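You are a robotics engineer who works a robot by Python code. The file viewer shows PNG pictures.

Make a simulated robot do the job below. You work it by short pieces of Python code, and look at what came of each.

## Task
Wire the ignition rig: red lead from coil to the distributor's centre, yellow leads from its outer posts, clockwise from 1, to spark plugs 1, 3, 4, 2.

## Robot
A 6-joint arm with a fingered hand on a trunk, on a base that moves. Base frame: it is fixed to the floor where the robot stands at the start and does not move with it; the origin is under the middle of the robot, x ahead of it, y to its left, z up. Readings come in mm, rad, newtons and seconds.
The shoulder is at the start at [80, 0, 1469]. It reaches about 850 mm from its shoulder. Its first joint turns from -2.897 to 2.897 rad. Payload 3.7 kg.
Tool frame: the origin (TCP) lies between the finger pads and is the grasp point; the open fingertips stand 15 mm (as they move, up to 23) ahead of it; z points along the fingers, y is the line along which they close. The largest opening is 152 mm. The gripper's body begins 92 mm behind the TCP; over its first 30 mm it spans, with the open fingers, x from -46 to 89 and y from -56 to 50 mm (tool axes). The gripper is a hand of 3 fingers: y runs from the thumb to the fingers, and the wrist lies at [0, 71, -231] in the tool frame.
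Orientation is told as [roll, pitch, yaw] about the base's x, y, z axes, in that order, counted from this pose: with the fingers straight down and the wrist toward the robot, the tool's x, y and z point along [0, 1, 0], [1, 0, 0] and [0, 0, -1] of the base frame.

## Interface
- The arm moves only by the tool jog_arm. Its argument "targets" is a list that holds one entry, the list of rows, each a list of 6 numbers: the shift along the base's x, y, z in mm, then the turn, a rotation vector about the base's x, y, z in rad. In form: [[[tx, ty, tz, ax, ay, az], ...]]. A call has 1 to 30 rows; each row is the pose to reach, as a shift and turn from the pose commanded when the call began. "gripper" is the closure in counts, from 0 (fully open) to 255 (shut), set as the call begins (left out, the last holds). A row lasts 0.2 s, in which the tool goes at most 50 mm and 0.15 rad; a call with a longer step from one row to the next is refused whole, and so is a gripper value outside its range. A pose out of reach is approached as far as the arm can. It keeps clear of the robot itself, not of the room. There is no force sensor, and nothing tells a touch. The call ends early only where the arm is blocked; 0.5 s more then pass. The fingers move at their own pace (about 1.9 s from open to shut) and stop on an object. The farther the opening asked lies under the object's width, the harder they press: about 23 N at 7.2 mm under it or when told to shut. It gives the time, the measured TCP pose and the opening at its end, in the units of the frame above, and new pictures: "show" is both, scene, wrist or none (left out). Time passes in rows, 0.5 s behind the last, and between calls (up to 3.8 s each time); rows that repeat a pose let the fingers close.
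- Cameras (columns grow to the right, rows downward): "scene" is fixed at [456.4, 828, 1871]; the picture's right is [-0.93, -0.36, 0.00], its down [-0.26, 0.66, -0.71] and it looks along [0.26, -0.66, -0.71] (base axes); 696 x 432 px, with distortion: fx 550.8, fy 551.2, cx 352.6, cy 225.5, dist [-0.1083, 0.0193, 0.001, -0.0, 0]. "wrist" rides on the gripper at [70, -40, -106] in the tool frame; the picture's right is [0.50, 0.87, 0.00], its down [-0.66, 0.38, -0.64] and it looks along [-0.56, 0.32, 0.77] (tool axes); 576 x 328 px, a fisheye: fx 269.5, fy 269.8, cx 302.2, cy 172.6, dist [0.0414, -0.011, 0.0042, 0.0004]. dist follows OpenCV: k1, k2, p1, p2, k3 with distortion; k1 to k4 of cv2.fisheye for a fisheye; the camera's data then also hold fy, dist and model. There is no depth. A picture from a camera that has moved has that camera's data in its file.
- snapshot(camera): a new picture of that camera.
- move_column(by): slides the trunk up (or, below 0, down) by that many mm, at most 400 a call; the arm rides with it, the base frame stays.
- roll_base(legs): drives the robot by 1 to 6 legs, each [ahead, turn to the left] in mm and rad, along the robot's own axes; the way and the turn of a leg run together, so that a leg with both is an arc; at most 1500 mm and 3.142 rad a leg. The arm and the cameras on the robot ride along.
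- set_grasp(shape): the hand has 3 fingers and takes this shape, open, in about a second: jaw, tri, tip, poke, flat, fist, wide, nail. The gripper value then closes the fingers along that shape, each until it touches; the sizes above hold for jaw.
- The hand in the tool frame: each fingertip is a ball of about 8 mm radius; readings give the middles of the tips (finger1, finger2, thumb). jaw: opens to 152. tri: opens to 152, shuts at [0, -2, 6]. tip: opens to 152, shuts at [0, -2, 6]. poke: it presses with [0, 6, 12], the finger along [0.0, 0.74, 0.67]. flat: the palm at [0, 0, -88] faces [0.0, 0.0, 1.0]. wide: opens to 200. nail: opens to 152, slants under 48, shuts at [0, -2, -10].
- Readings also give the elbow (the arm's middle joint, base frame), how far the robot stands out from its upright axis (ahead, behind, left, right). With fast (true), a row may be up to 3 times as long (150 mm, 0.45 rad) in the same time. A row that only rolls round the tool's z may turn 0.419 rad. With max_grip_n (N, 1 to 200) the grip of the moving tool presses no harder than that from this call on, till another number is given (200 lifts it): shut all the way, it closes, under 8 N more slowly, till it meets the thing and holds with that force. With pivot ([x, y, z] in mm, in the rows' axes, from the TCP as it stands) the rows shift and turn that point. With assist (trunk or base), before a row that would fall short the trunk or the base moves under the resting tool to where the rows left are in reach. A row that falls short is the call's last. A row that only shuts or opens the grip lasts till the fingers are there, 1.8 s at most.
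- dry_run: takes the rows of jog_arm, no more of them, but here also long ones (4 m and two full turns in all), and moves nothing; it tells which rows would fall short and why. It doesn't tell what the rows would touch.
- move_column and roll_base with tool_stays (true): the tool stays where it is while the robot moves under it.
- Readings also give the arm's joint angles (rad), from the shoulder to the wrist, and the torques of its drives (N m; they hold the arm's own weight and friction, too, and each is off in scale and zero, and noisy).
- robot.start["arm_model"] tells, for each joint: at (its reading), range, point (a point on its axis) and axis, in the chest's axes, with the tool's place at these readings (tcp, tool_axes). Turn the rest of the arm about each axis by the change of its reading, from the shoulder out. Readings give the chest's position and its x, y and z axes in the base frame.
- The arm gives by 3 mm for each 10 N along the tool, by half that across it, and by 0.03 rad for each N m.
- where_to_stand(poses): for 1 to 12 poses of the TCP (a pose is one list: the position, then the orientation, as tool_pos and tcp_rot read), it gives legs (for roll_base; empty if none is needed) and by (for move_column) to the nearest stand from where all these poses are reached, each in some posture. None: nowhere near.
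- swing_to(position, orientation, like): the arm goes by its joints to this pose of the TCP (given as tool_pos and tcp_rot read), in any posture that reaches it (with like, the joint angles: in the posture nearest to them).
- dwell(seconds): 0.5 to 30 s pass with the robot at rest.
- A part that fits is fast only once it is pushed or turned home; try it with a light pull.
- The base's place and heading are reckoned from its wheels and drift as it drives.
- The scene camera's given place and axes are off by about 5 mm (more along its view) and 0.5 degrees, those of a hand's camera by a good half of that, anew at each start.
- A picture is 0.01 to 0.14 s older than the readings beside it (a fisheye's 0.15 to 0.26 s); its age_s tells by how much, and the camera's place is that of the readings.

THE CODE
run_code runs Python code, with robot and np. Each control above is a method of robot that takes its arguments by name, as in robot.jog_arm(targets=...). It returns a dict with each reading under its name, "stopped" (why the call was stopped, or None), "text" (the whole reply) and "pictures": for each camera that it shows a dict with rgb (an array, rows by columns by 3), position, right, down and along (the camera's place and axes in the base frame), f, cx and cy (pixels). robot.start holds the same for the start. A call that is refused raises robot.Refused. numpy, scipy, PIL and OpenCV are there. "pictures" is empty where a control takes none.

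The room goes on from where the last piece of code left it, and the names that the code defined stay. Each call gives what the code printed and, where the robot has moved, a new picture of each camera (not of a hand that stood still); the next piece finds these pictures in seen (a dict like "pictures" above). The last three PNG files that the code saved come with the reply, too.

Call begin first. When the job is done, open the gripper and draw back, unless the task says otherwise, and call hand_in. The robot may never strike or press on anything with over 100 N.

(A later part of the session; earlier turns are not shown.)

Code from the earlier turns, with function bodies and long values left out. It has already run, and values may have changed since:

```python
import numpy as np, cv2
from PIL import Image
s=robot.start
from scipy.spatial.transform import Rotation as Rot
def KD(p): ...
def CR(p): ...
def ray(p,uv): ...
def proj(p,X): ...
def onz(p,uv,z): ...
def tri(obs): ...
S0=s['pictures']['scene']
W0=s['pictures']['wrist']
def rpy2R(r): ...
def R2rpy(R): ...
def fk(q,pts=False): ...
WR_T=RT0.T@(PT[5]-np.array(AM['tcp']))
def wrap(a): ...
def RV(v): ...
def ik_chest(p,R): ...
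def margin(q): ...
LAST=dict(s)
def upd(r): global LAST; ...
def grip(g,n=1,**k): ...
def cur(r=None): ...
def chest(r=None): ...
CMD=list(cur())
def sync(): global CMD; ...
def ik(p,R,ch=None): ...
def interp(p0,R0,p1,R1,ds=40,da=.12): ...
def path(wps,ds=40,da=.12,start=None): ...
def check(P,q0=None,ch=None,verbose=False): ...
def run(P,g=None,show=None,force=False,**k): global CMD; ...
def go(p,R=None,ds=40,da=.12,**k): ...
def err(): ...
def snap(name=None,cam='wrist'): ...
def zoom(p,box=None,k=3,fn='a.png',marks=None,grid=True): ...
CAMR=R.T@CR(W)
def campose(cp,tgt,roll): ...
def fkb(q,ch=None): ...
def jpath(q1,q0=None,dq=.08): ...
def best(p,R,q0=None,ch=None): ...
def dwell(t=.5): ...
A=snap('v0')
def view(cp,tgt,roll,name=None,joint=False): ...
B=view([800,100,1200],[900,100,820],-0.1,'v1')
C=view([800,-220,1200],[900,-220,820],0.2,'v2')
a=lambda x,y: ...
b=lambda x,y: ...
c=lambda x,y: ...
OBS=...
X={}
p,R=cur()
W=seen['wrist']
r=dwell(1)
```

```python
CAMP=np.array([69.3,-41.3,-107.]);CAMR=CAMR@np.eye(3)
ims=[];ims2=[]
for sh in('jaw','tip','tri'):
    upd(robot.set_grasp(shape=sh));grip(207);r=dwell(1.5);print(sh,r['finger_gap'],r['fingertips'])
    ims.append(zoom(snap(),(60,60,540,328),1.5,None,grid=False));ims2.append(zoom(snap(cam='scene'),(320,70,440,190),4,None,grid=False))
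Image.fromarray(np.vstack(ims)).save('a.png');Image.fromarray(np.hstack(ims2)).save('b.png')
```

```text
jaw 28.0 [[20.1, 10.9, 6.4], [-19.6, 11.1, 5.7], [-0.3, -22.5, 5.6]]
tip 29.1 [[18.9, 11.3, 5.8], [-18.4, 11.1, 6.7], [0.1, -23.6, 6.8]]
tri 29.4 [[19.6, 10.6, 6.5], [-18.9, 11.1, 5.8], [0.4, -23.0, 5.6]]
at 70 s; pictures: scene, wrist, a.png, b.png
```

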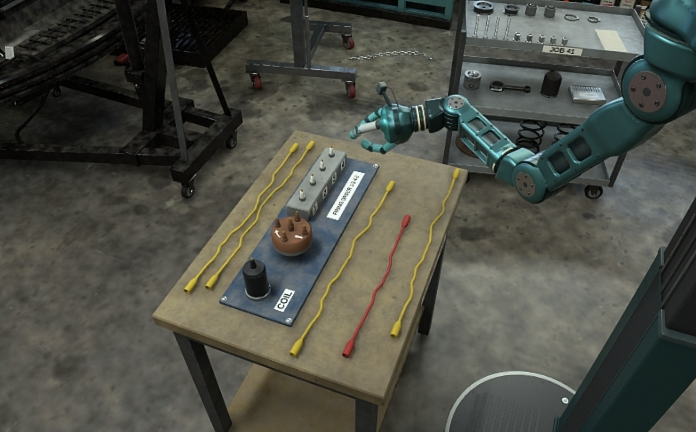

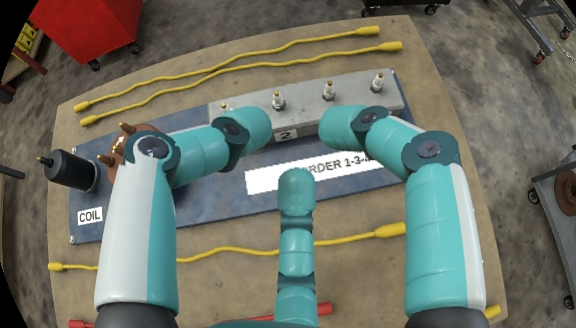

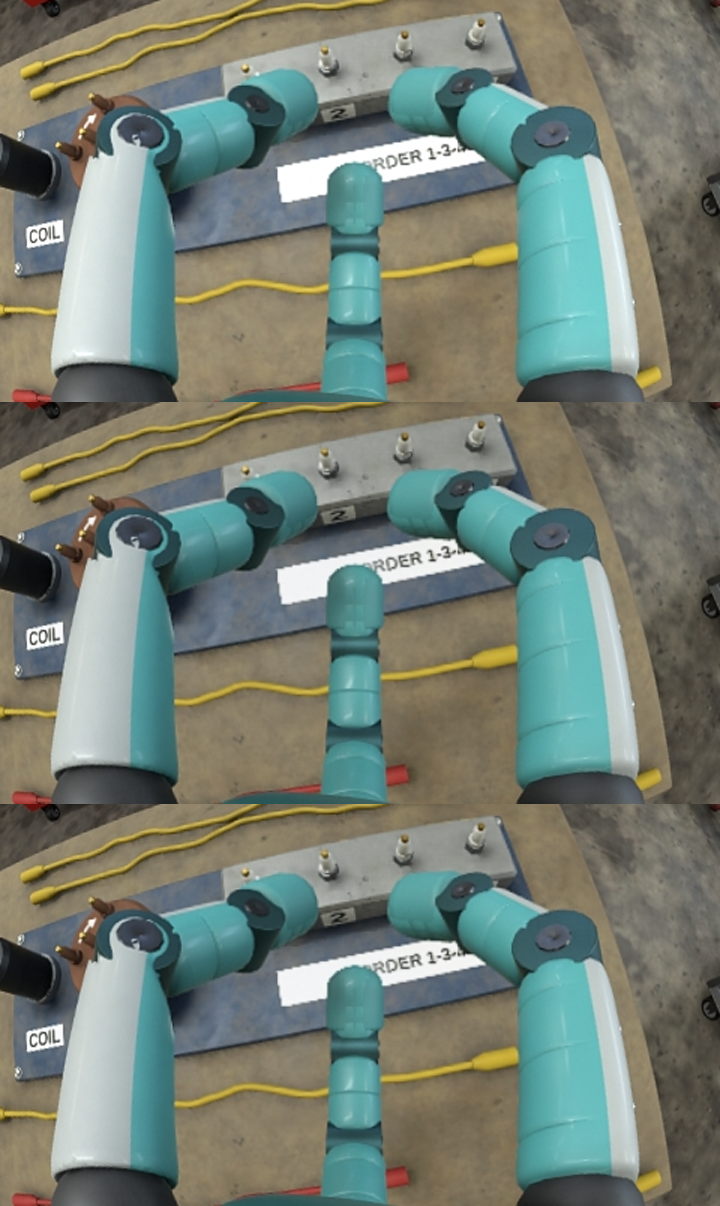

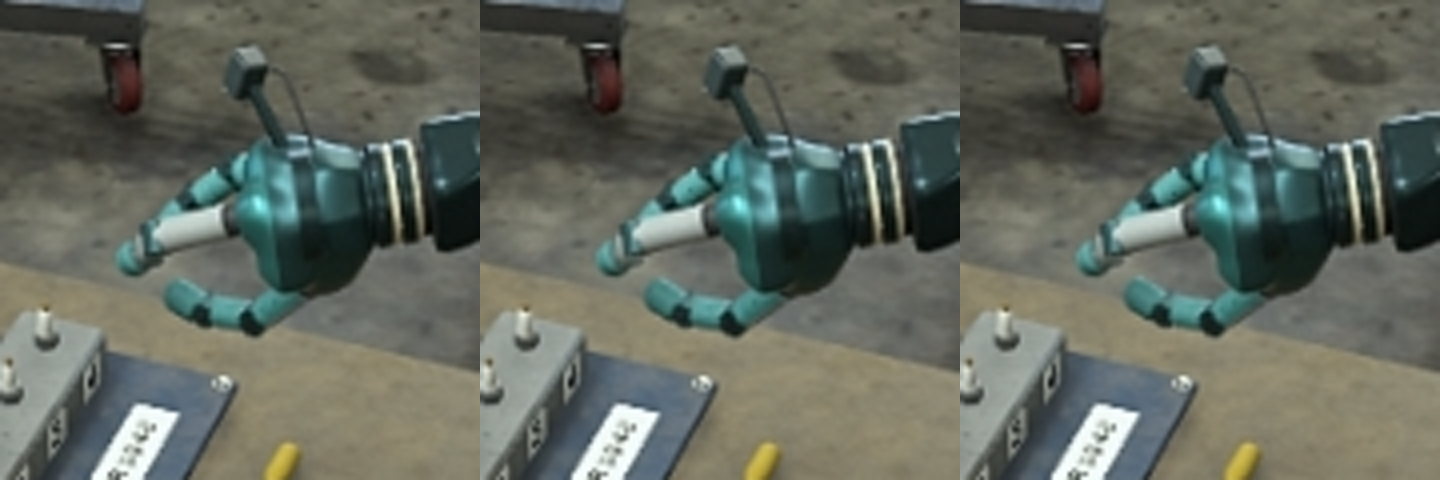

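```python
TC=dict(W0);TC.update(position=CAMP,right=CAMR[:,0],down=CAMR[:,1],along=CAMR[:,2])
def fj(uv,ang,off):
    u=np.array([np.cos(ang),np.sin(ang),0]);n=np.array([-u[1],u[0],0]);n*=np.sign(n@CAMP)
    d=ray(TC,uv);t=(off-n@CAMP)/(n@d);Xp=CAMP+t*d;return Xp@u,Xp[2]
print('thumb',fj((151,147),-np.pi/2,10),fj((229,129),-np.pi/2,9),'f1',fj((428,150),np.pi/6,10),fj((369,119),np.pi/6,9))
print(proj(TC,np.array(LAST['fingertips'])))
print(onz(B,np.array([468,748])/2.5-.5,838),onz(B,np.array([545,762])/2.5-.5,838),onz(C,np.array([830,769])/2.5-.5,838))
for uv in [(346,356),(349,343),(407,215),(394,336),(457,169)]: print(onz(S0,uv,838))
upd(robot.set_grasp(shape='jaw'));grip(0)
go(CMD[0]+[-30,300,0])
D1=view([690,180,1050],[730,180,838],-0.1,'r1')
zoom(D1,(200,90,400,230),6,'a.png')
```

```text
thumb (np.float64(60.64493605295516), np.float64(-45.075929873096996)) (np.float64(40.07286609159334), np.float64(-17.172284023461827)) f1 (np.float64(51.07580028773933), np.float64(-39.97819187868673)) (np.float64(36.713339543519886), np.float64(-5.8160081612832215))
[[343.67 132.37]
 [305.16 183.85]
 [265.03 132.88]]
[702.26 240.84 838.  ] [702.93 195.84 838.  ] [ 708.22 -225.85  838.  ]
[701.97 239.16 838.  ]
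[708.08 206.14 838.  ]
[ 711.03 -228.06  838.  ]
[621.71 152.96 838.  ]
[ 630.91 -471.89  838.  ]
at 76 s; pictures: scene, wrist, a.png
```

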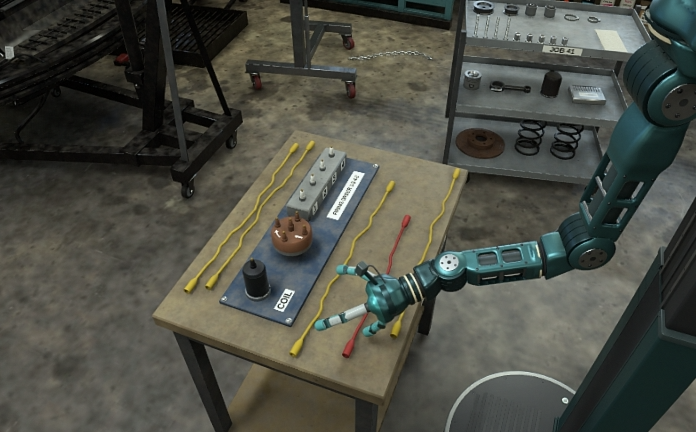

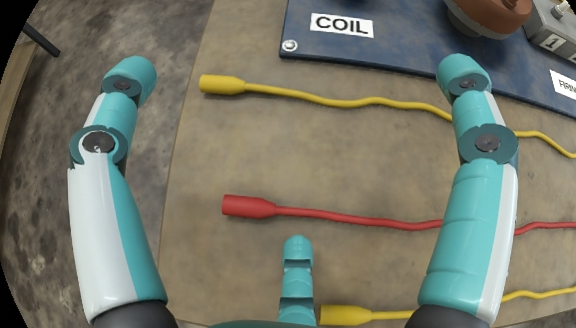

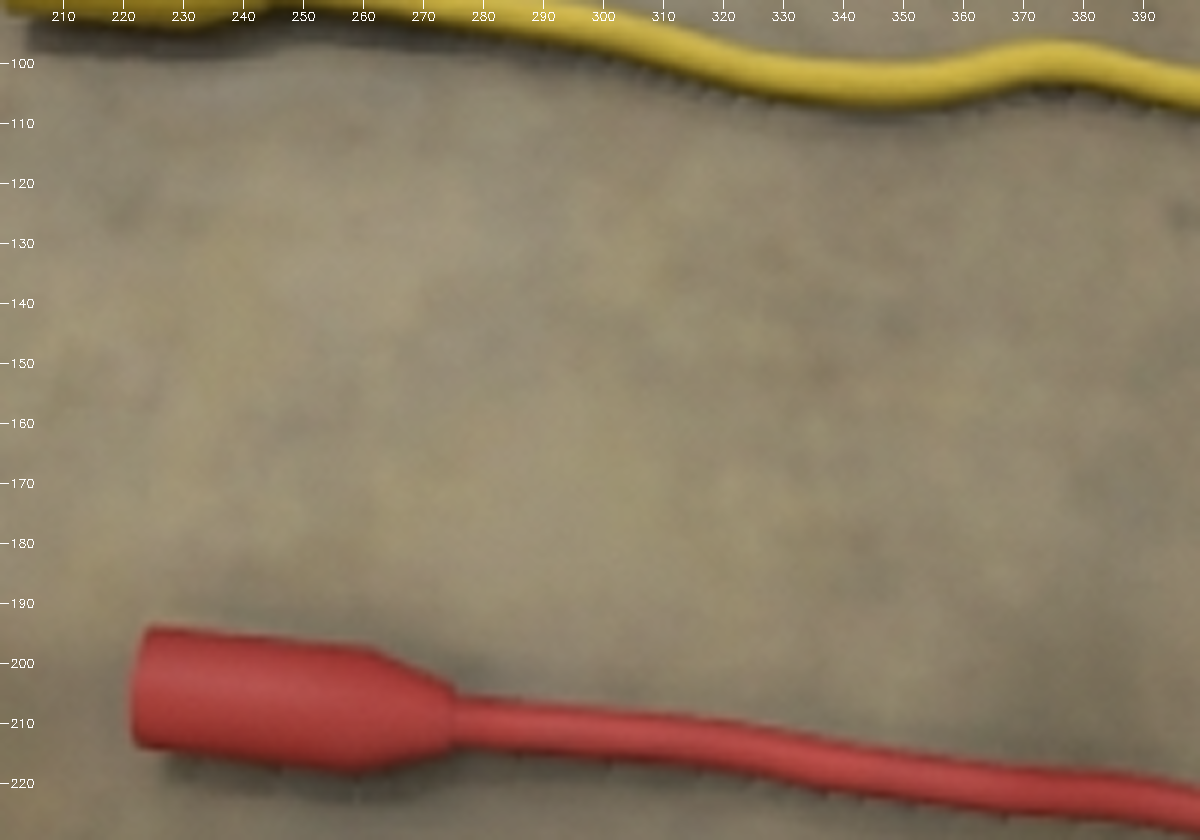

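```python
p0,R0=CMD[0].copy(),CMD[1].copy()
def gray(p): return cv2.cvtColor(p['rgb'],cv2.COLOR_RGB2GRAY).astype(np.float32)
g0=gray(D1)[10:120,190:420]
for i,d in enumerate([[0,0,10],[0,0,0],[10,0,0],[0,0,0],[-10,0,0],[0,0,0],[0,10,0],[0,0,0],[0,-10,0],[0,0,0],[0,1,0],[0,2,0],[0,3,0],[0,0,0]]):
    go(p0+d,R0);dwell(.5);P_=snap()
    M=np.eye(2,3,dtype=np.float32);cc,M=cv2.findTransformECC(cv2.GaussianBlur(g0,(0,0),2),cv2.GaussianBlur(gray(P_)[10:120,190:420],(0,0),2),M,cv2.MOTION_TRANSLATION)
    print(d,err(),P_['position']-CMD[0]-CMD[1]@CAMP,fkb(LAST['joint angles'])[0]-CMD[0],M[:,2])
```

```text
[0, 0, 10] (array([ 2.65, -2.4 , -0.57]), array([-2.23, -5.8 ,  3.88])) [ 2.9 -1.2 -0.8] [ 1.84 -1.54 -1.1 ] [-0.75  5.2 ]
[0, 0, 0] (array([ 3.65, -2.  ,  0.83]), array([-0.29, -6.29,  3.88])) [ 2.  -1.2 -0. ] [ 1.86 -1.75 -0.39] [0.01 0.33]
[10, 0, 0] (array([ 4.85,  0.2 , -0.27]), array([-2.23, -5.8 ,  3.88])) [ 3.4 -0.8 -0.7] [ 3.56 -0.16  0.23] [0.92 9.5 ]
[0, 0, 0] (array([ 2.95, -0.4 ,  0.43]), array([-2.23, -5.8 ,  3.88])) [ 3.8  0.8 -1.1] [ 3.11 -0.29  0.69] [1.77 0.39]
[-10, 0, 0] (array([ 2.65, -1.1 , -0.47]), array([-2.23, -5.8 ,  3.88])) [ 2.5  0.  -2.1] [ 4.62 -1.39  0.1 ] [ 1.57 -8.66]
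[0, 0, 0] (array([ 4.15, -0.2 , -0.67]), array([-2.23, -5.8 ,  3.88])) [ 2.5  1.1 -0.8] [ 4.17  0.09 -0.8 ] [1.5  0.18]
[0, 10, 0] (array([ 3.75, -0.5 , -0.67]), array([-2.23, -5.8 ,  3.88])) [ 2.4  0.7 -1.5] [ 4.39 -0.49 -0.76] [11.22  1.19]
[0, 0, 0] (array([ 4.15, -1.2 ,  0.63]), array([-2.23, -5.8 ,  3.88])) [ 3.6 -0.5 -0.3] [ 4.81 -0.65  0.66] [1.1  0.51]
[0, -10, 0] (array([ 5.55,  0.4 , -0.67]), array([-2.23, -5.8 ,  3.88])) [ 3.2  1.8 -1.2] [ 4.61  0.41 -0.16] [-7.51 -0.63]
[0, 0, 0] (array([ 2.85, -1.5 , -1.07]), array([-2.23, -5.8 ,  3.88])) [ 2.5  0.  -1.2] [ 4.38 -0.41 -0.37] [ 1.36 -0.63]
[0, 1, 0] (array([ 3.15,  0.5 , -1.17]), array([-2.23, -5.8 ,  3.88])) [ 3.4 -0.4 -0.4] [ 4.82  0.44 -0.57] [3.14 0.08]
[0, 2, 0] (array([ 3.35,  1.4 , -0.77]), array([-0.29, -6.29,  3.88])) [ 3.  -0.1 -1. ] [ 4.23 -0.03  0.01] [4.01 0.48]
[0, 3, 0] (array([ 3.45, -0.6 , -2.07]), array([-2.23, -5.8 ,  3.88])) [ 2.6  0.6 -1.8] [ 3.73 -0.46 -0.72] [ 4.38 -0.04]
[0, 0, 0] (array([ 4.05, -0.9 , -1.47]), array([-2.23, -5.8 ,  3.88])) [ 2.9  0.3 -1.4] [ 3.98  0.58 -0.35] [ 1.8  -0.54]
at 91 s; pictures: scene, wrist
```

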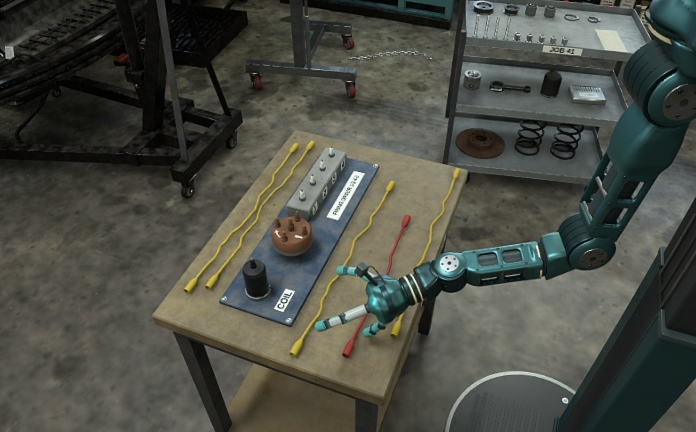

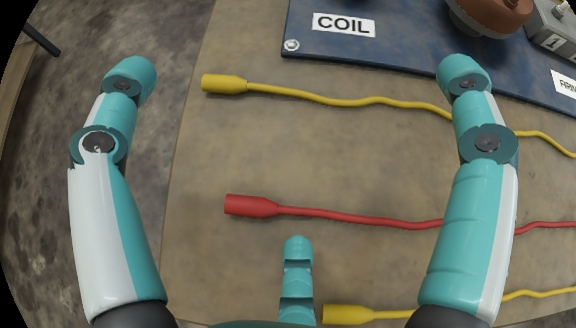

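```python
CMD[0]=CMD[0]+np.array([3.5,-.3,-.7]);CMD[1]=RV(np.array([-1,-3,2])/1000.)@CMD[1]
print('open thumb',fj((98,141),-np.pi/2,10),fj((122,84),-np.pi/2,9),'f1',fj((487,143),np.pi/6,10),fj((466,83),np.pi/6,9))
FANG=np.radians([30,150,-90]);FU=np.c_[np.cos(FANG),np.sin(FANG),np.zeros(3)]
def seg(a,b,ra,rb,n): return [(*(np.array(a,float)+(np.array(b,float)-a)*t),ra+(rb-ra)*t) for t in np.linspace(0,1,n)]
def handsph(rho):
    t=(rho-22)/62;out=[]
    for u in FU:
        J=[(32,-90),(56+t*17,-42-t*8),(38+t*46,-12-t*6),(rho,6)];J=[u*r+[0,0,z] for r,z in J]
        out+=seg(J[0],J[1],13,12,6)+seg(J[1],J[2],12,10.5,5)+seg(J[2],J[3],10.5,8,5)
    out+=[(0,0,-128,48),(0,22,-160,45)]+seg([0,35,-187],WR_T,40,42,3)+[(*(CAMP-CAMR[:,2]*10),20)]
    return np.array(out)
ZT=829.
POST={k:X[k].copy() for k in('coil','dn','dl','df','dr','dc','p1','p2','p3','p4')}
PLUGGED=[]
def sd_box(P,c,h): d=np.abs(P-c)-h;return np.linalg.norm(np.maximum(d,0),axis=1)+np.minimum(d.max(1),0)
def sd_cyl(P,c,r,z0,z1):
    d=np.c_[np.hypot(P[:,0]-c[0],P[:,1]-c[1])-r,np.abs(P[:,2]-(z0+z1)/2)-(z1-z0)/2];return np.linalg.norm(np.maximum(d,0),axis=1)+np.minimum(d.max(1),0)
def obst(P,skip=()):
    o={'table':sd_box(P,[888,-95,ZT-25],[290,403,25]),'plate':sd_box(P,[935,-100,ZT],[100,320,7]),
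       'cap':sd_cyl(P,POST['dc'],53,ZT,POST['dn'][2]-24),'can':sd_cyl(P,POST['coil'],30,ZT,POST['coil'][2]-24),
       'block':sd_box(P,[POST['p2'][0],(POST['p2'][1]+POST['p3'][1])/2,ZT],[32,138,POST['p1'][2]-26-ZT])}
    for k,v in POST.items():
        if k in skip: continue
        o[k]=sd_cyl(P,v,8,ZT,v[2]+(60 if k in PLUGGED else 3))
    return o
W2B=[np.eye(3),np.zeros(3)]  # world(rig) -> base frame
def clear(p,R,rho=84,q=None,skip=(),ch=None):
    H=handsph(rho);P=H[:,:3]@R.T+p;rad=H[:,3]
    if q is not None:
        c,Cc=ch or chest();_,_,J,_=fk(q,True);J=J@Cc.T+c
        S=np.array(seg(J[5],J[4],45,50,6)+seg(J[4],J[3],50,58,3)+seg(J[3],J[1],58,70,6));P=np.r_[P,S[:,:3]];rad=np.r_[rad,S[:,3]]
    o={k:(v-rad).min() for k,v in obst(P,skip).items()};k=min(o,key=o.get);return round(o[k],1),k
def pclear(P,rho=84,skip=()):
    mm,jump,Q=check(P)
    if mm==-9: return 'unreachable'
    return round(mm,2),round(jump,2),min(clear(p,R,rho,q,skip) for (p,R),q in zip(P,Q))
VIEWS=[([780,150,1180],[900,100,870],0.0),([850,60,1170],[900,40,870],-0.3),([760,0,1120],[900,0,870],0.1),([850,-60,1170],[900,-60,870],0.6),([850,-130,1170],[900,-120,870],-0.1),
([780,-200,1140],[920,-200,870],0.2),([840,-270,1160],[920,-230,870],0.5),([760,-300,1150],[900,-150,870],0.9),([720,-80,1220],[880,-80,870],0.4),([760,120,1180],[900,-60,870],-0.3)]
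q0=None
for cp,tg,ro in VIEWS:
    p,R=campose(np.array(cp,float),tg,ro);q=best(p,R,q0)
    print(p,q,q is not None and clear(p,R,84,q))
    if q is not None:q0=q
```

```text
open thumb (np.float64(75.72684167245177), np.float64(-52.01959187225348)) (np.float64(87.21669119737031), np.float64(-18.846454134804503)) f1 (np.float64(68.5910845501119), np.float64(-47.87063121189751)) (np.float64(80.92757349281915), np.float64(-11.001748608511832))
[ 833.98  128.63 1059.23] [-0.26  0.15  0.    1.59  0.66 -0.42  1.49] (np.float64(142.5), 'can')
[ 878.75   51.8  1039.37] [ 0.11  0.41  0.    1.31  1.09 -1.09  1.11] (np.float64(75.3), 'dn')
[ 831.11   -2.15 1006.44] [ 0.14  0.12  0.    1.27  1.89 -0.68  0.31] (np.float64(78.9), 'cap')
[ 876.67  -65.03 1038.77] [ 0.04  0.3   0.    1.43  0.21 -0.4   2.27] (np.float64(69.3), 'dn')
[ 878.76 -126.4  1039.17] [ 0.47  0.52  0.    1.07  1.3  -1.21  0.95] (np.float64(127.5), 'plate')
[ 847.21 -202.79 1024.1 ] [ 0.6   0.38  0.    0.98  1.75 -1.03  0.45] (np.float64(101.7), 'plate')
[ 880.46 -256.85 1032.93] [ 0.57  0.52  0.    0.97  1.5  -0.75  1.01] (np.float64(122.6), 'plate')
[ 817.88 -247.77 1041.01] [ 0.61  0.28  0.    1.36  1.47 -0.57  1.56] (np.float64(155.4), 'plate')
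[ 780.76  -83.99 1100.63] [ 0.26 -0.04  0.    1.89  1.14 -0.54  1.33] (np.float64(170.9), 'dn')
[ 815.07   57.92 1074.78] [-0.1   0.1   0.    1.8   0.56 -0.87  1.22] (np.float64(133.8), 'dn')
at 91 s; pictures: none, as the robot has not moved
```

```python
def jgo(p,R,rho=84,minc=15,skip=(),**k):
    q=best(p,R);P=jpath(q);P[-1]=(np.array(p,float),R);c=pclear(P,rho,skip)
    if c=='unreachable' or c[2][0]<minc: raise Exception(str(c))
    return run(P,**k)
go(CMD[0]+[0,0,120])
CAL=[]
for cp,tg,ro in VIEWS:
    p,R=campose(np.array(cp,float),tg,ro);jgo(p,R);dwell(.8);P_=snap();P_['cmd']=(CMD[0].copy(),CMD[1].copy());P_['fk']=fkb(LAST['joint angles']);CAL.append(P_);print(err())
t=[zoom(P_,None,1.3,None,marks=proj(P_,np.array(list(POST.values()))),grid=False) for P_ in CAL]
Image.fromarray(np.vstack([np.hstack(t[0:2]),np.hstack(t[2:4]),np.hstack(t[4:6])])).save('a.png')
Image.fromarray(np.vstack([np.hstack(t[6:8]),np.hstack(t[8:10])])).save('b.png')
```

```text
(array([-0.88,  0.47,  0.87]), array([ 7.62,  0.05, -0.18]))
(array([0.35, 3.6 , 0.83]), array([ 2.52, -2.8 , -2.12]))
(array([-1.51,  2.05, -0.04]), array([-0.45,  1.78,  3.93]))
(array([ 0.73,  0.43, -0.27]), array([ 1.38, -6.16,  0.61]))
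(array([-0.66,  0.1 , -0.37]), array([ 2.81, -2.46, -2.3 ]))
(array([-0.01,  1.39, -0.9 ]), array([ 5.38, -2.25,  0.66]))
(array([-0.76,  1.05, -1.83]), array([-1.01, -6.24,  1.57]))
(array([0.52, 0.17, 0.29]), array([ 1.07, -3.26,  1.24]))
(array([ 0.84,  1.49, -1.33]), array([ 1.46, -0.78,  4.11]))
(array([ 2.33, -0.52, -1.38]), array([ 0.48,  3.14, -3.7 ]))
at 126 s; pictures: scene, wrist, a.png, b.png
```

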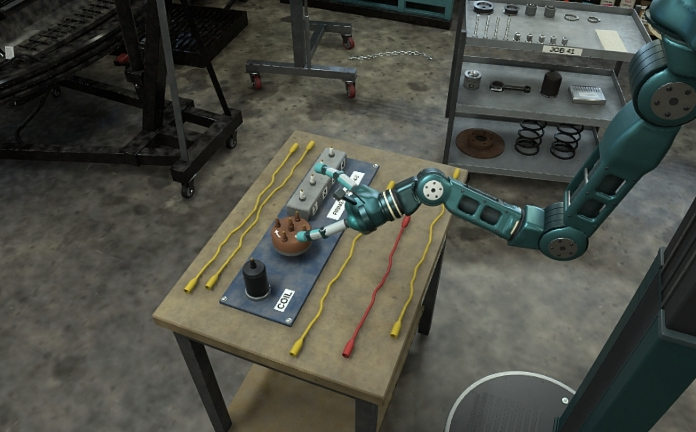

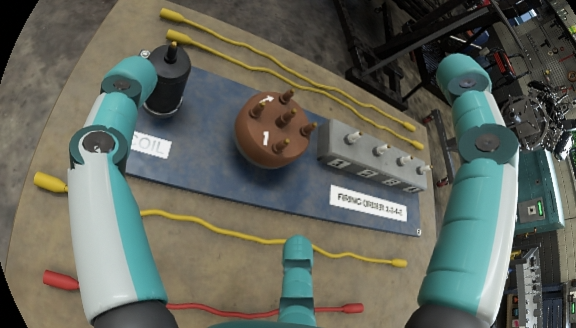

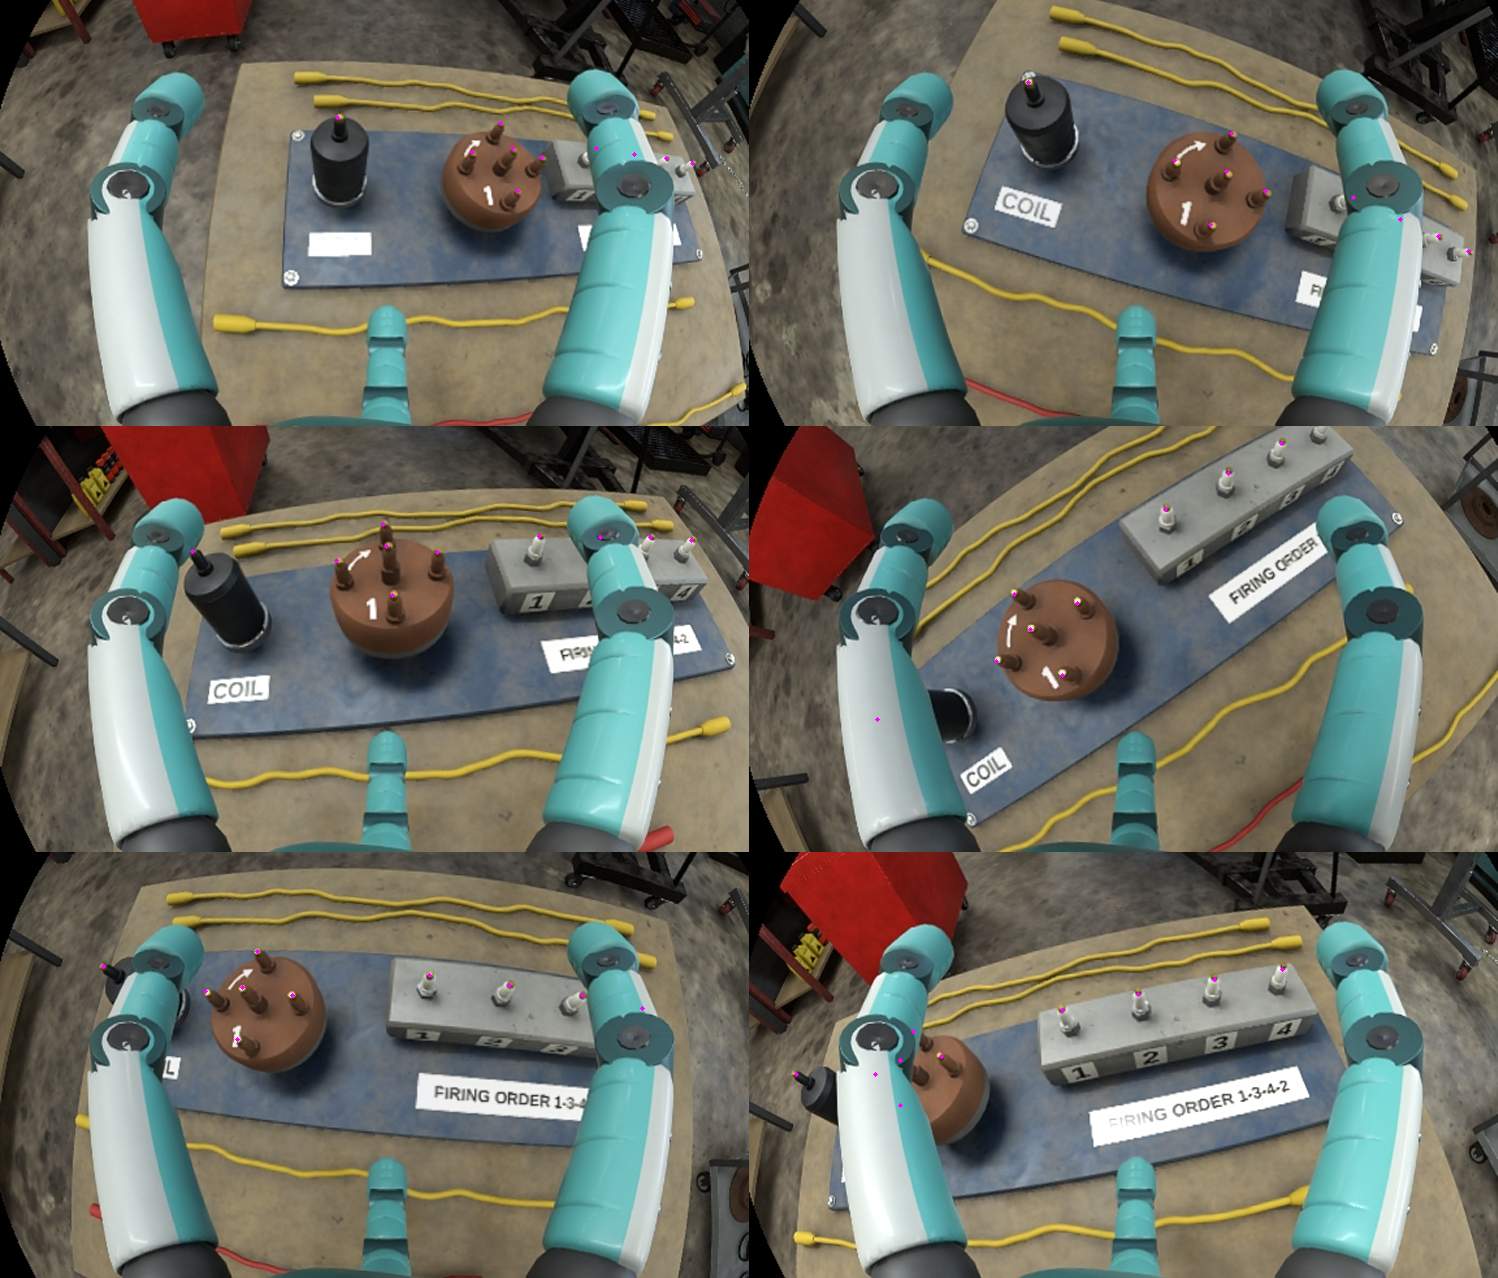

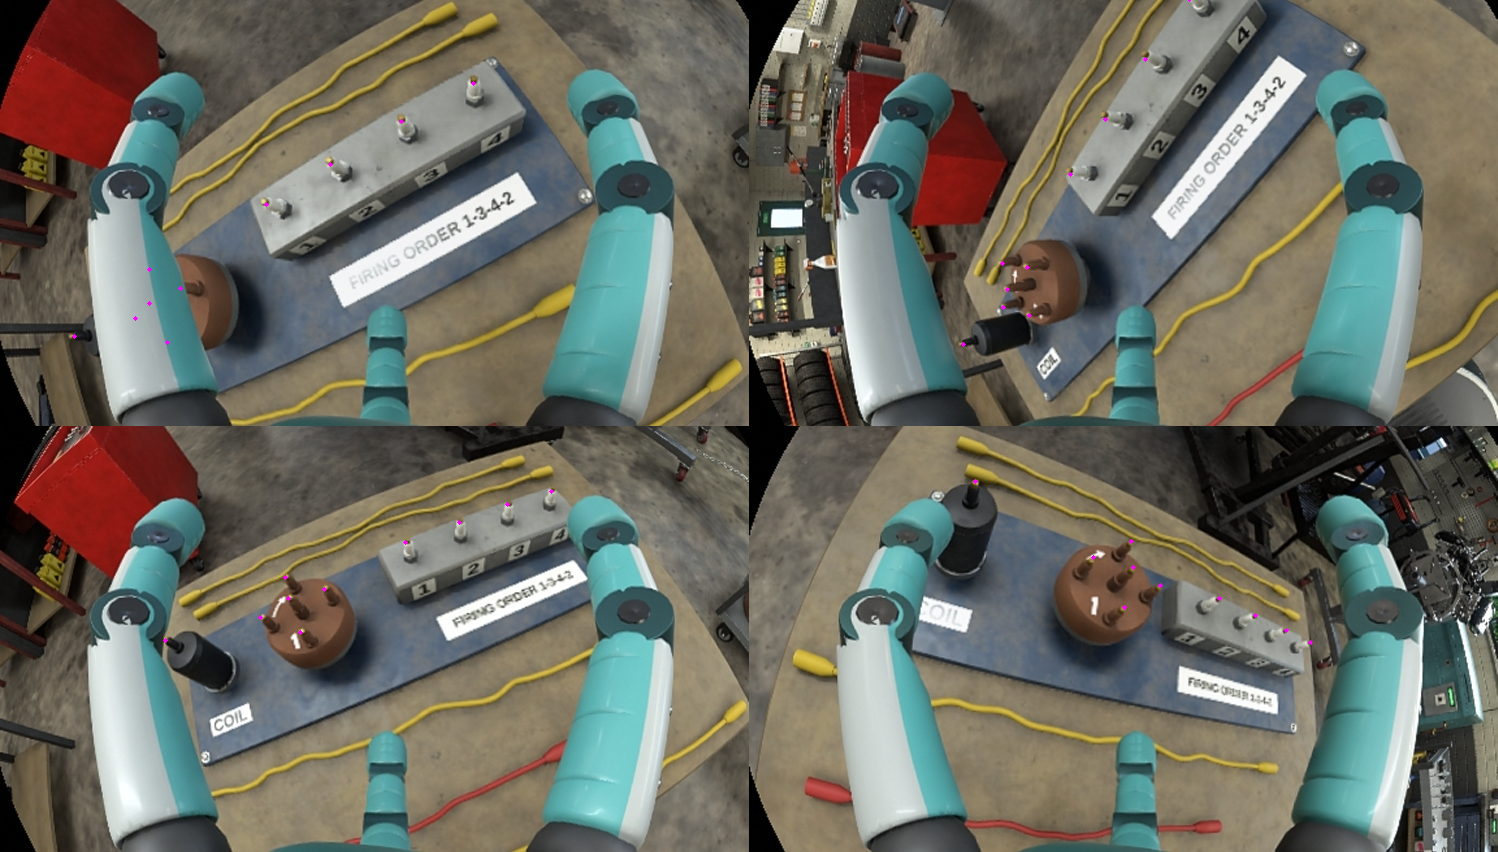

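```python
def setpose(p,pos,Rc):
    o=dict(p);o.update(position=np.array(pos,float),right=Rc[:,0],down=Rc[:,1],along=Rc[:,2]);return o
def tipdet(p,uv,rad):
    im=cv2.resize(p['rgb'],None,fx=4,fy=4,interpolation=cv2.INTER_CUBIC).astype(float)
    u,v=(np.array(uv)+.5)*4-.5;r=int(rad*4);x0,y0=int(u)-r,int(v)-r
    if x0<0 or y0<0 or x0+2*r>=im.shape[1] or y0+2*r>=im.shape[0]: return None
    t=im[y0:y0+2*r+1,x0:x0+2*r+1];Rr,G,Bb=t[...,0],t[...,1],t[...,2]
    sc=(G-Bb)-0.25*(Rr-G);m=(sc>max(18,.55*sc.max()))&(Rr>=G-5)
    if m.sum()<12: return None
    yy,xx=np.nonzero(m);return (np.array([xx.mean()+x0,yy.mean()+y0])+.5)/4-.5
OB=[];tiles=[]
ALL=CAL+[A,B,C]
for i,P_ in enumerate(ALL):
    row=[]
    for k,v in POST.items():
        uv=proj(P_,v);d=tipdet(P_,uv,5.5)
        t=np.zeros((120,120,3),np.uint8)
        if 12<uv[0]<564 and 12<uv[1]<316:
            x0,y0=int(uv[0])-10,int(uv[1])-10;t=zoom(P_,(x0,y0,x0+20,y0+20),6,None,marks=[d] if d is not None else None,grid=False)
        if d is not None: OB.append((i,k,d))
        row.append(t)
    tiles.append(np.hstack(row))
Image.fromarray(np.vstack(tiles)).save('a.png')
zoom(CAL[2],(240,60,360,180),9,'b.png');zoom(CAL[5],(180,70,360,170),8,'c.png')
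```

```text
at 126 s; pictures: a.png, b.png, c.png
```

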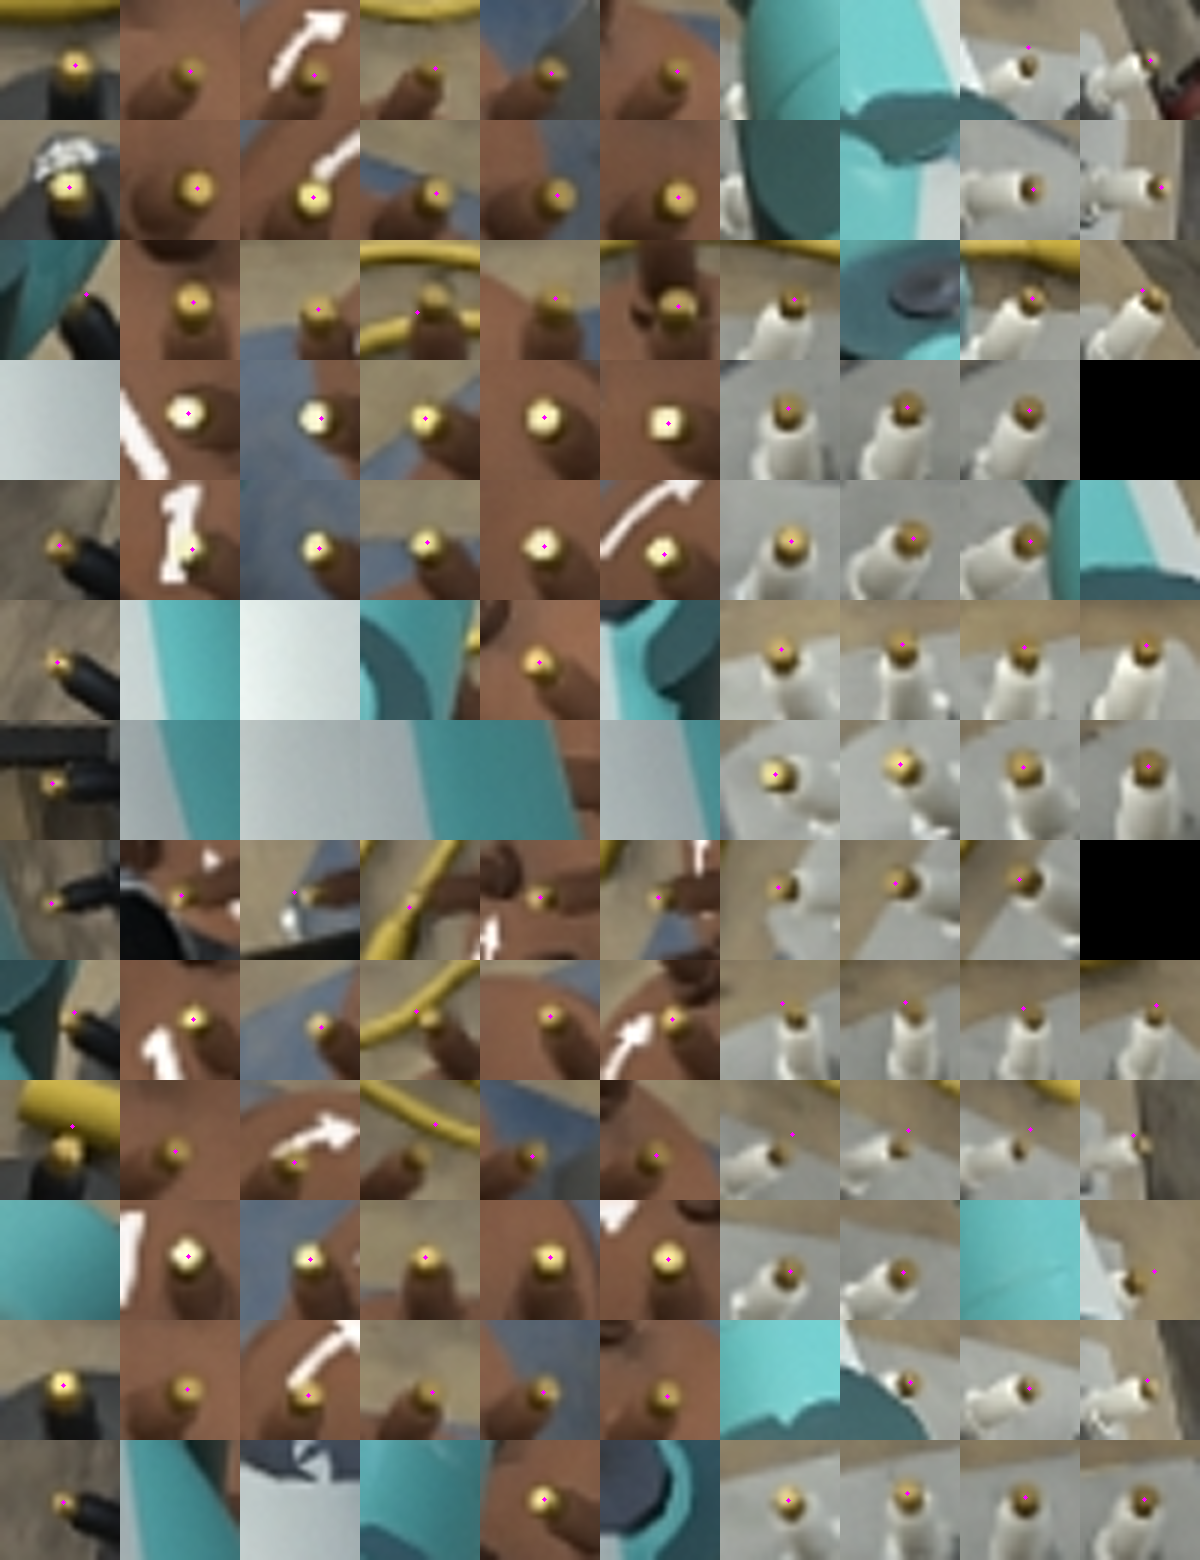

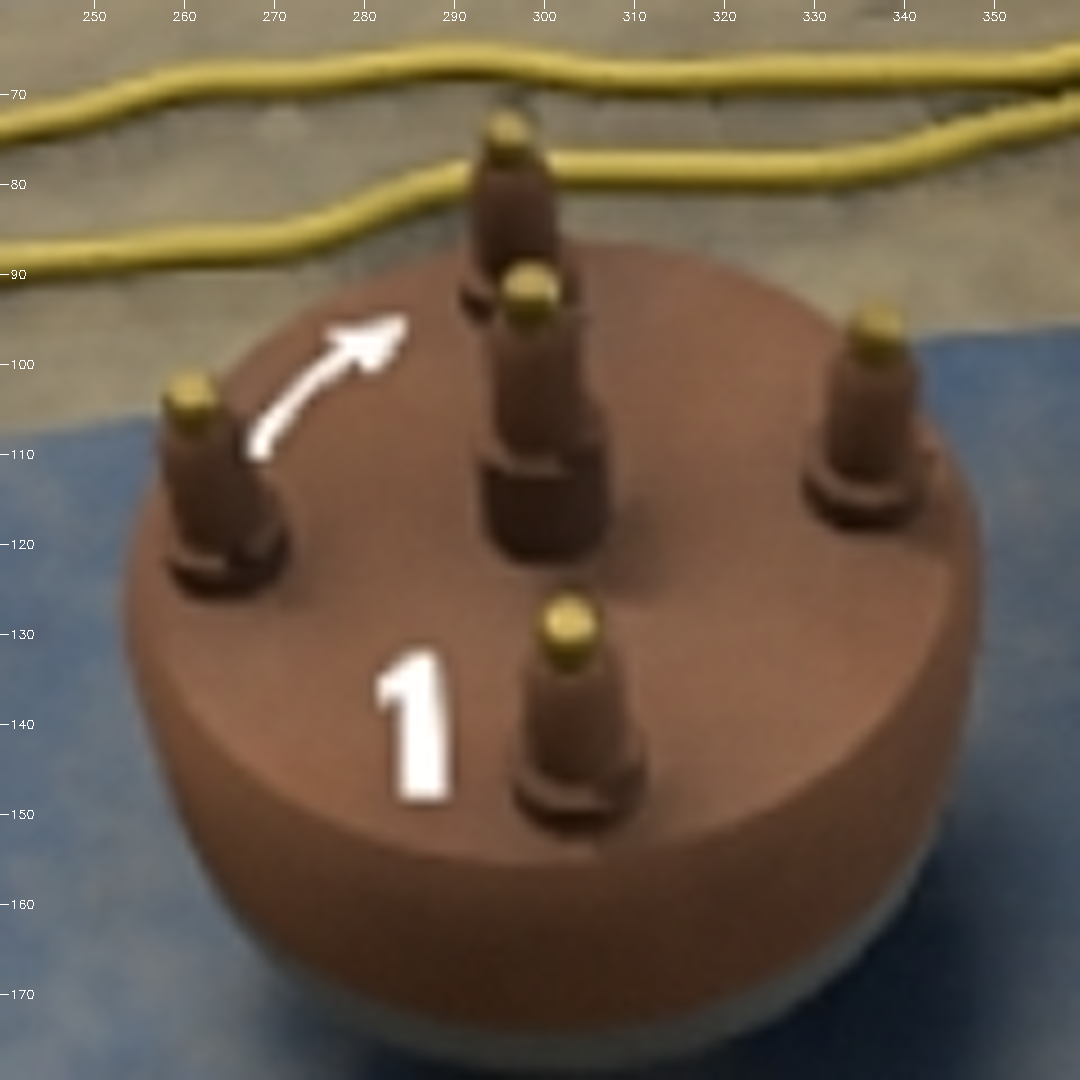

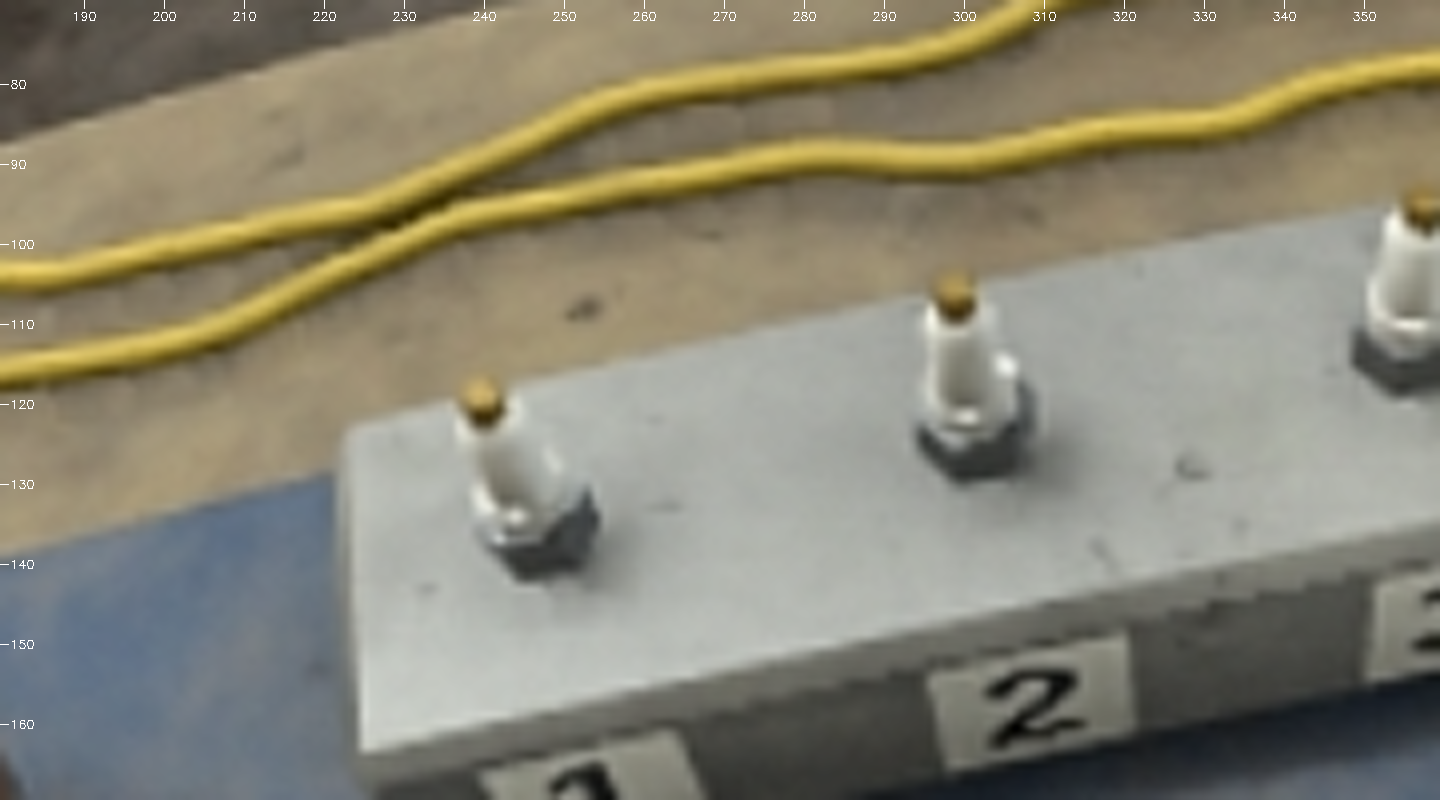

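```python
from scipy.optimize import least_squares
KS=list(POST)
bad={(0,'p3'),(0,'p4'),(0,'df'),(2,'coil'),(2,'df'),(2,'p4'),(7,'dl'),(7,'df'),(8,'coil'),(8,'df'),(8,'p1'),(8,'p2'),(8,'p3'),(8,'p4'),(9,'coil'),(9,'df'),(9,'p1'),(9,'p2'),(9,'p3'),(9,'p4'),(10,'p4'),(11,'p4')}
OB2=[o for o in OB if (o[0],o[1]) not in bad]
# tie points by SIFT on table/plate
sift=cv2.SIFT_create(contrastThreshold=.02)
FM=np.zeros((328,576),np.uint8)
for poly in ([(60,170),(85,100),(105,50),(162,50),(160,100),(138,165),(175,300),(185,328),(70,328)],[(432,48),(495,48),(530,150),(525,328),(405,328),(420,280),(450,160),(432,90)],[(275,228),(320,228),(325,328),(270,328)],[(185,315),(405,315),(405,328),(185,328)]): cv2.fillPoly(FM,[np.array(poly)],255)
def feats(p):
    g=cv2.cvtColor(p['rgb'],cv2.COLOR_RGB2GRAY);k,d=sift.detectAndCompute(g,255-FM);return np.array([x.pt for x in k])-.25,d
F=[feats(p) for p in ALL];TIE=[]
for i in range(len(ALL)):
    for j in range(i+1,len(ALL)):
        for m,n in cv2.BFMatcher().knnMatch(F[i][1],F[j][1],k=2):
            if m.distance<.7*n.distance:
                u,v=F[i][0][m.queryIdx],F[j][0][m.trainIdx];Xp,e=tri([(ALL[i],u),(ALL[j],v)])
                if np.abs(e).max()<3.5 and Xp[2]<960 and Xp[2]>-100: TIE.append((i,j,u,v))
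print(len(TIE))
def camray(uv): 
    K,D=KD(W0);n=cv2.fisheye.undistortPoints(np.array(uv,float).reshape(-1,1,2),K,D).reshape(-1,2);d=np.c_[n,np.ones(len(n))];return d/np.linalg.norm(d,axis=1)[:,None]
ti=np.array([t[0] for t in TIE]);tj=np.array([t[1] for t in TIE]);tu=camray([t[2] for t in TIE]);tv=camray([t[3] for t in TIE])
oi=np.array([o[0] for o in OB2]);ok=np.array([KS.index(o[1]) for o in OB2]);ou=camray([o[2] for o in OB2])
def toolavg(P_):
    Rs=[P_['tool'][1],CR(P_)@CAMR0.T]+([P_['cmd'][1]] if 'cmd' in P_ else [])
    Rm=Rot.from_matrix(np.array(Rs)).mean().as_matrix()
    ps=[P_['tool'][0],P_['position']-Rm@CAMP0]+([P_['fk'][0]] if 'fk' in P_ else [])
    return np.mean(ps,0),Rm
CAMR0=Rot.from_matrix(np.array([P_['tool'][1].T@CR(P_) for P_ in ALL])).mean().as_matrix();CAMP0=np.mean([P_['tool'][1].T@(P_['position']-P_['tool'][0]) for P_ in ALL],0);print(CAMP0,CAMR0)
TA=[toolavg(P_) for P_ in ALL];N=len(ALL)
def unpack(x):
    cp=CAMP0+x[:3];cR=CAMR0@RV(x[3:6]/1000);Xs=x[6:36].reshape(10,3);d=x[36:].reshape(N,6)
    Rt=np.array([RV(d[i,3:]/1000)@TA[i][1] for i in range(N)]);pt=np.array([TA[i][0] for i in range(N)])+d[:,:3]
    return cp,cR,Xs,d,pt+Rt@cp,Rt@cR
def res(x):
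    cp,cR,Xs,d,Cp,Rc=unpack(x)
    v=Xs[ok]-Cp[oi];v/=np.linalg.norm(v,axis=1)[:,None];r1=(np.einsum('nij,nj->ni',Rc[oi],ou)-v)*270/.35
    a_=np.einsum('nij,nj->ni',Rc[ti],tu);b_=np.einsum('nij,nj->ni',Rc[tj],tv);t=Cp[tj]-Cp[ti];t/=np.linalg.norm(t,axis=1)[:,None]
    r2=np.einsum('ni,ni->n',np.cross(a_,b_),t)/np.sqrt((np.cross(t,a_)**2).sum(1)+(np.cross(t,b_)**2).sum(1))*270/.6
    return np.r_[r1.ravel(),r2,(d[:,:3]/.8).ravel(),(d[:,3:]/2.5).ravel(),x[:3]/2.5,x[3:6]/5]
x0=np.r_[np.zeros(6),np.array([POST[k] for k in KS]).ravel(),np.zeros(6*N)]
so=least_squares(res,x0,loss='soft_l1');cp,cR,Xs,d,Cp,Rc=unpack(so.x);sd=np.sqrt(np.diag(np.linalg.inv(so.jac.T@so.jac)))
print(cp,so.x[:6],sd[:6]);print(d)
for k,v,e in zip(KS,Xs,sd[6:36].reshape(10,3)):print(k,v,e)
rr=res(so.x);print(np.std(rr[:3*len(oi)])*.35,np.median(np.abs(rr[3*len(oi):3*len(oi)+len(ti)]))*.6)
```

```text
3730
[  69.33  -41.17 -107.33] [[ 0.5  -0.66 -0.56]
 [ 0.87  0.38  0.32]
 [-0.   -0.64  0.77]]
[  68.46  -36.86 -106.58] [-0.88  4.31  0.75  1.26  1.92 -0.02] [0.98 1.06 1.3  1.94 1.72 2.02]
[[  0.48   0.22  -0.29   1.36   1.17   0.3 ]
 [  0.33  -0.09  -0.2    1.08  -0.18   0.31]
 [  0.16  -0.22  -0.14  -0.29   1.76   1.56]
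 [  0.52  -0.31   0.28   0.29  -0.35   0.52]
 [  0.11   0.04   0.49   1.52  -1.19  -1.81]
 [ -0.11  -0.52  -0.26   1.58   0.15  -1.02]
 [ -0.1   -0.11  -0.23  -0.97  -1.75  -0.16]
 [  0.22   0.45  -0.22  -0.09   1.47  -0.81]
 [ -0.06  -0.01   0.38  -0.5    2.07   0.34]
 [ -0.71  -0.13   1.07  -0.17  -1.07  -1.63]
 [ -0.44   1.43  -0.56 -27.35  -0.64   8.45]
 [ -0.25  -0.25  -0.3    0.39  -0.68   0.94]
 [ -0.23   0.19   0.41  -0.44  -0.03  -0.69]]
coil [961.47 148.69 949.13] [1.24 1.11 1.28]
dn [905.32  -6.98 929.54] [1.11 0.89 1.15]
dl [942.11  30.3  929.65] [1.17 0.94 1.18]
df [979.43  -6.42 930.39] [1.24 0.97 1.31]
dr [942.75 -43.57 929.38] [1.14 0.9  1.15]
dc [942.36  -6.64 939.75] [1.15 0.92 1.16]
p1 [ 978.51 -146.41  907.63] [1.22 0.93 1.21]
p2 [ 978.78 -214.29  907.56] [1.25 0.96 1.26]
p3 [ 979.36 -282.29  907.37] [1.28 1.01 1.29]
p4 [ 979.57 -350.    907.66] [1.44 1.19 1.57]
0.129575173018913 0.1289573540038787
at 126 s; pictures: none, as the robot has not moved
```

```python
CP,CRt=cp,cR;CAMP,CAMR=cp,cR
for k,v in zip(KS,Xs):POST[k]=v.copy()
ALLc=[setpose(ALL[i],Cp[i],Rc[i]) for i in range(N)]
TC=setpose(W0,CP,CRt)
PTS=[]
for i,j,u,v in TIE:
    if np.linalg.norm(Cp[i]-Cp[j])<90: continue
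    Xp,e=tri([(ALLc[i],u),(ALLc[j],v)])
    if np.abs(e).max()<.4: PTS.append(Xp)
PTS=np.array(PTS)
def med(m,n): z=PTS[m,2];print(n,len(z),np.percentile(z,[25,50,75]) if len(z) else None)
x_,y_,z_=PTS.T
med((x_>610)&(x_<830)&(y_>-480)&(y_<290)&(z_>800),'near table');med((x_>1030)&(x_<1170)&(z_>800),'far table');med((x_>850)&(x_<935)&(y_<-100)&(y_>-400)&(z_>800),'plate');med((x_>850)&(x_<920)&(y_>60)&(y_<200)&(z_>800),'plate2')
med((np.hypot(x_-942,y_+7)<45)&(z_>880),'cap');med((abs(x_-979)<22)&(y_<-120)&(y_>-380)&(z_>850),'block');med(z_<100,'floor')
def ortho(p,z,xr,yr,mm=1.,mask=True):
    xs=np.arange(xr[1],xr[0],-mm);ys=np.arange(yr[1],yr[0],-mm);Yg,Xg=np.meshgrid(ys,xs)
    Pw=np.c_[Xg.ravel(),Yg.ravel(),np.full(Xg.size,z)];uv=proj(p,Pw).astype(np.float32);uv[((Pw-p['position'])@p['along'])<(0 if p['model']=='fisheye' else .7*np.linalg.norm(Pw-p['position'],axis=1))]=-10
    uv=uv.reshape(*Xg.shape,2);return cv2.remap(p['rgb'],uv[...,0],uv[...,1],cv2.INTER_CUBIC)
def ogrid(o,xr,yr,mm,st):
    o=np.ascontiguousarray(o)
    for x in range(int(np.ceil(xr[0]/st))*st,int(xr[1]),st):
        Y=int((xr[1]-x)/mm);cv2.line(o,(0,Y),(10,Y),(255,255,255),1);cv2.putText(o,str(x),(12,Y+4),0,.4,(255,255,255),1)
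        for y in range(int(np.ceil(yr[0]/st))*st,int(yr[1]),st): cv2.circle(o,(int((yr[1]-y)/mm),Y),1,(0,255,255),-1)
    for y in range(int(np.ceil(yr[0]/st))*st,int(yr[1]),st):
        X_=int((yr[1]-y)/mm);cv2.line(o,(X_,0),(X_,10),(255,255,255),1);cv2.putText(o,str(y),(X_-14,22),0,.4,(255,255,255),1)
    return o
xr,yr=(-400,3000),(-2200,1800)
Image.fromarray(ogrid(ortho(S0,0,xr,yr,4),xr,yr,4,200)).save('a.png')
Image.fromarray(ogrid(ortho(ALLc[2],0,xr,yr,4),xr,yr,4,200)).save('b.png')
Image.fromarray(ogrid(ortho(ALLc[11],0,xr,yr,4),xr,yr,4,200)).save('c.png')
```

```text
near table 51 [820.67 821.18 825.49]
far table 116 [820.46 822.8  827.74]
plate 185 [828.97 830.78 832.04]
plate2 48 [830.39 831.27 832.2 ]
cap 85 [903.19 903.65 904.39]
block 30 [872.73 876.21 888.87]
floor 1550 [-9.97  2.26 16.16]
at 126 s; pictures: a.png, b.png, c.png
```

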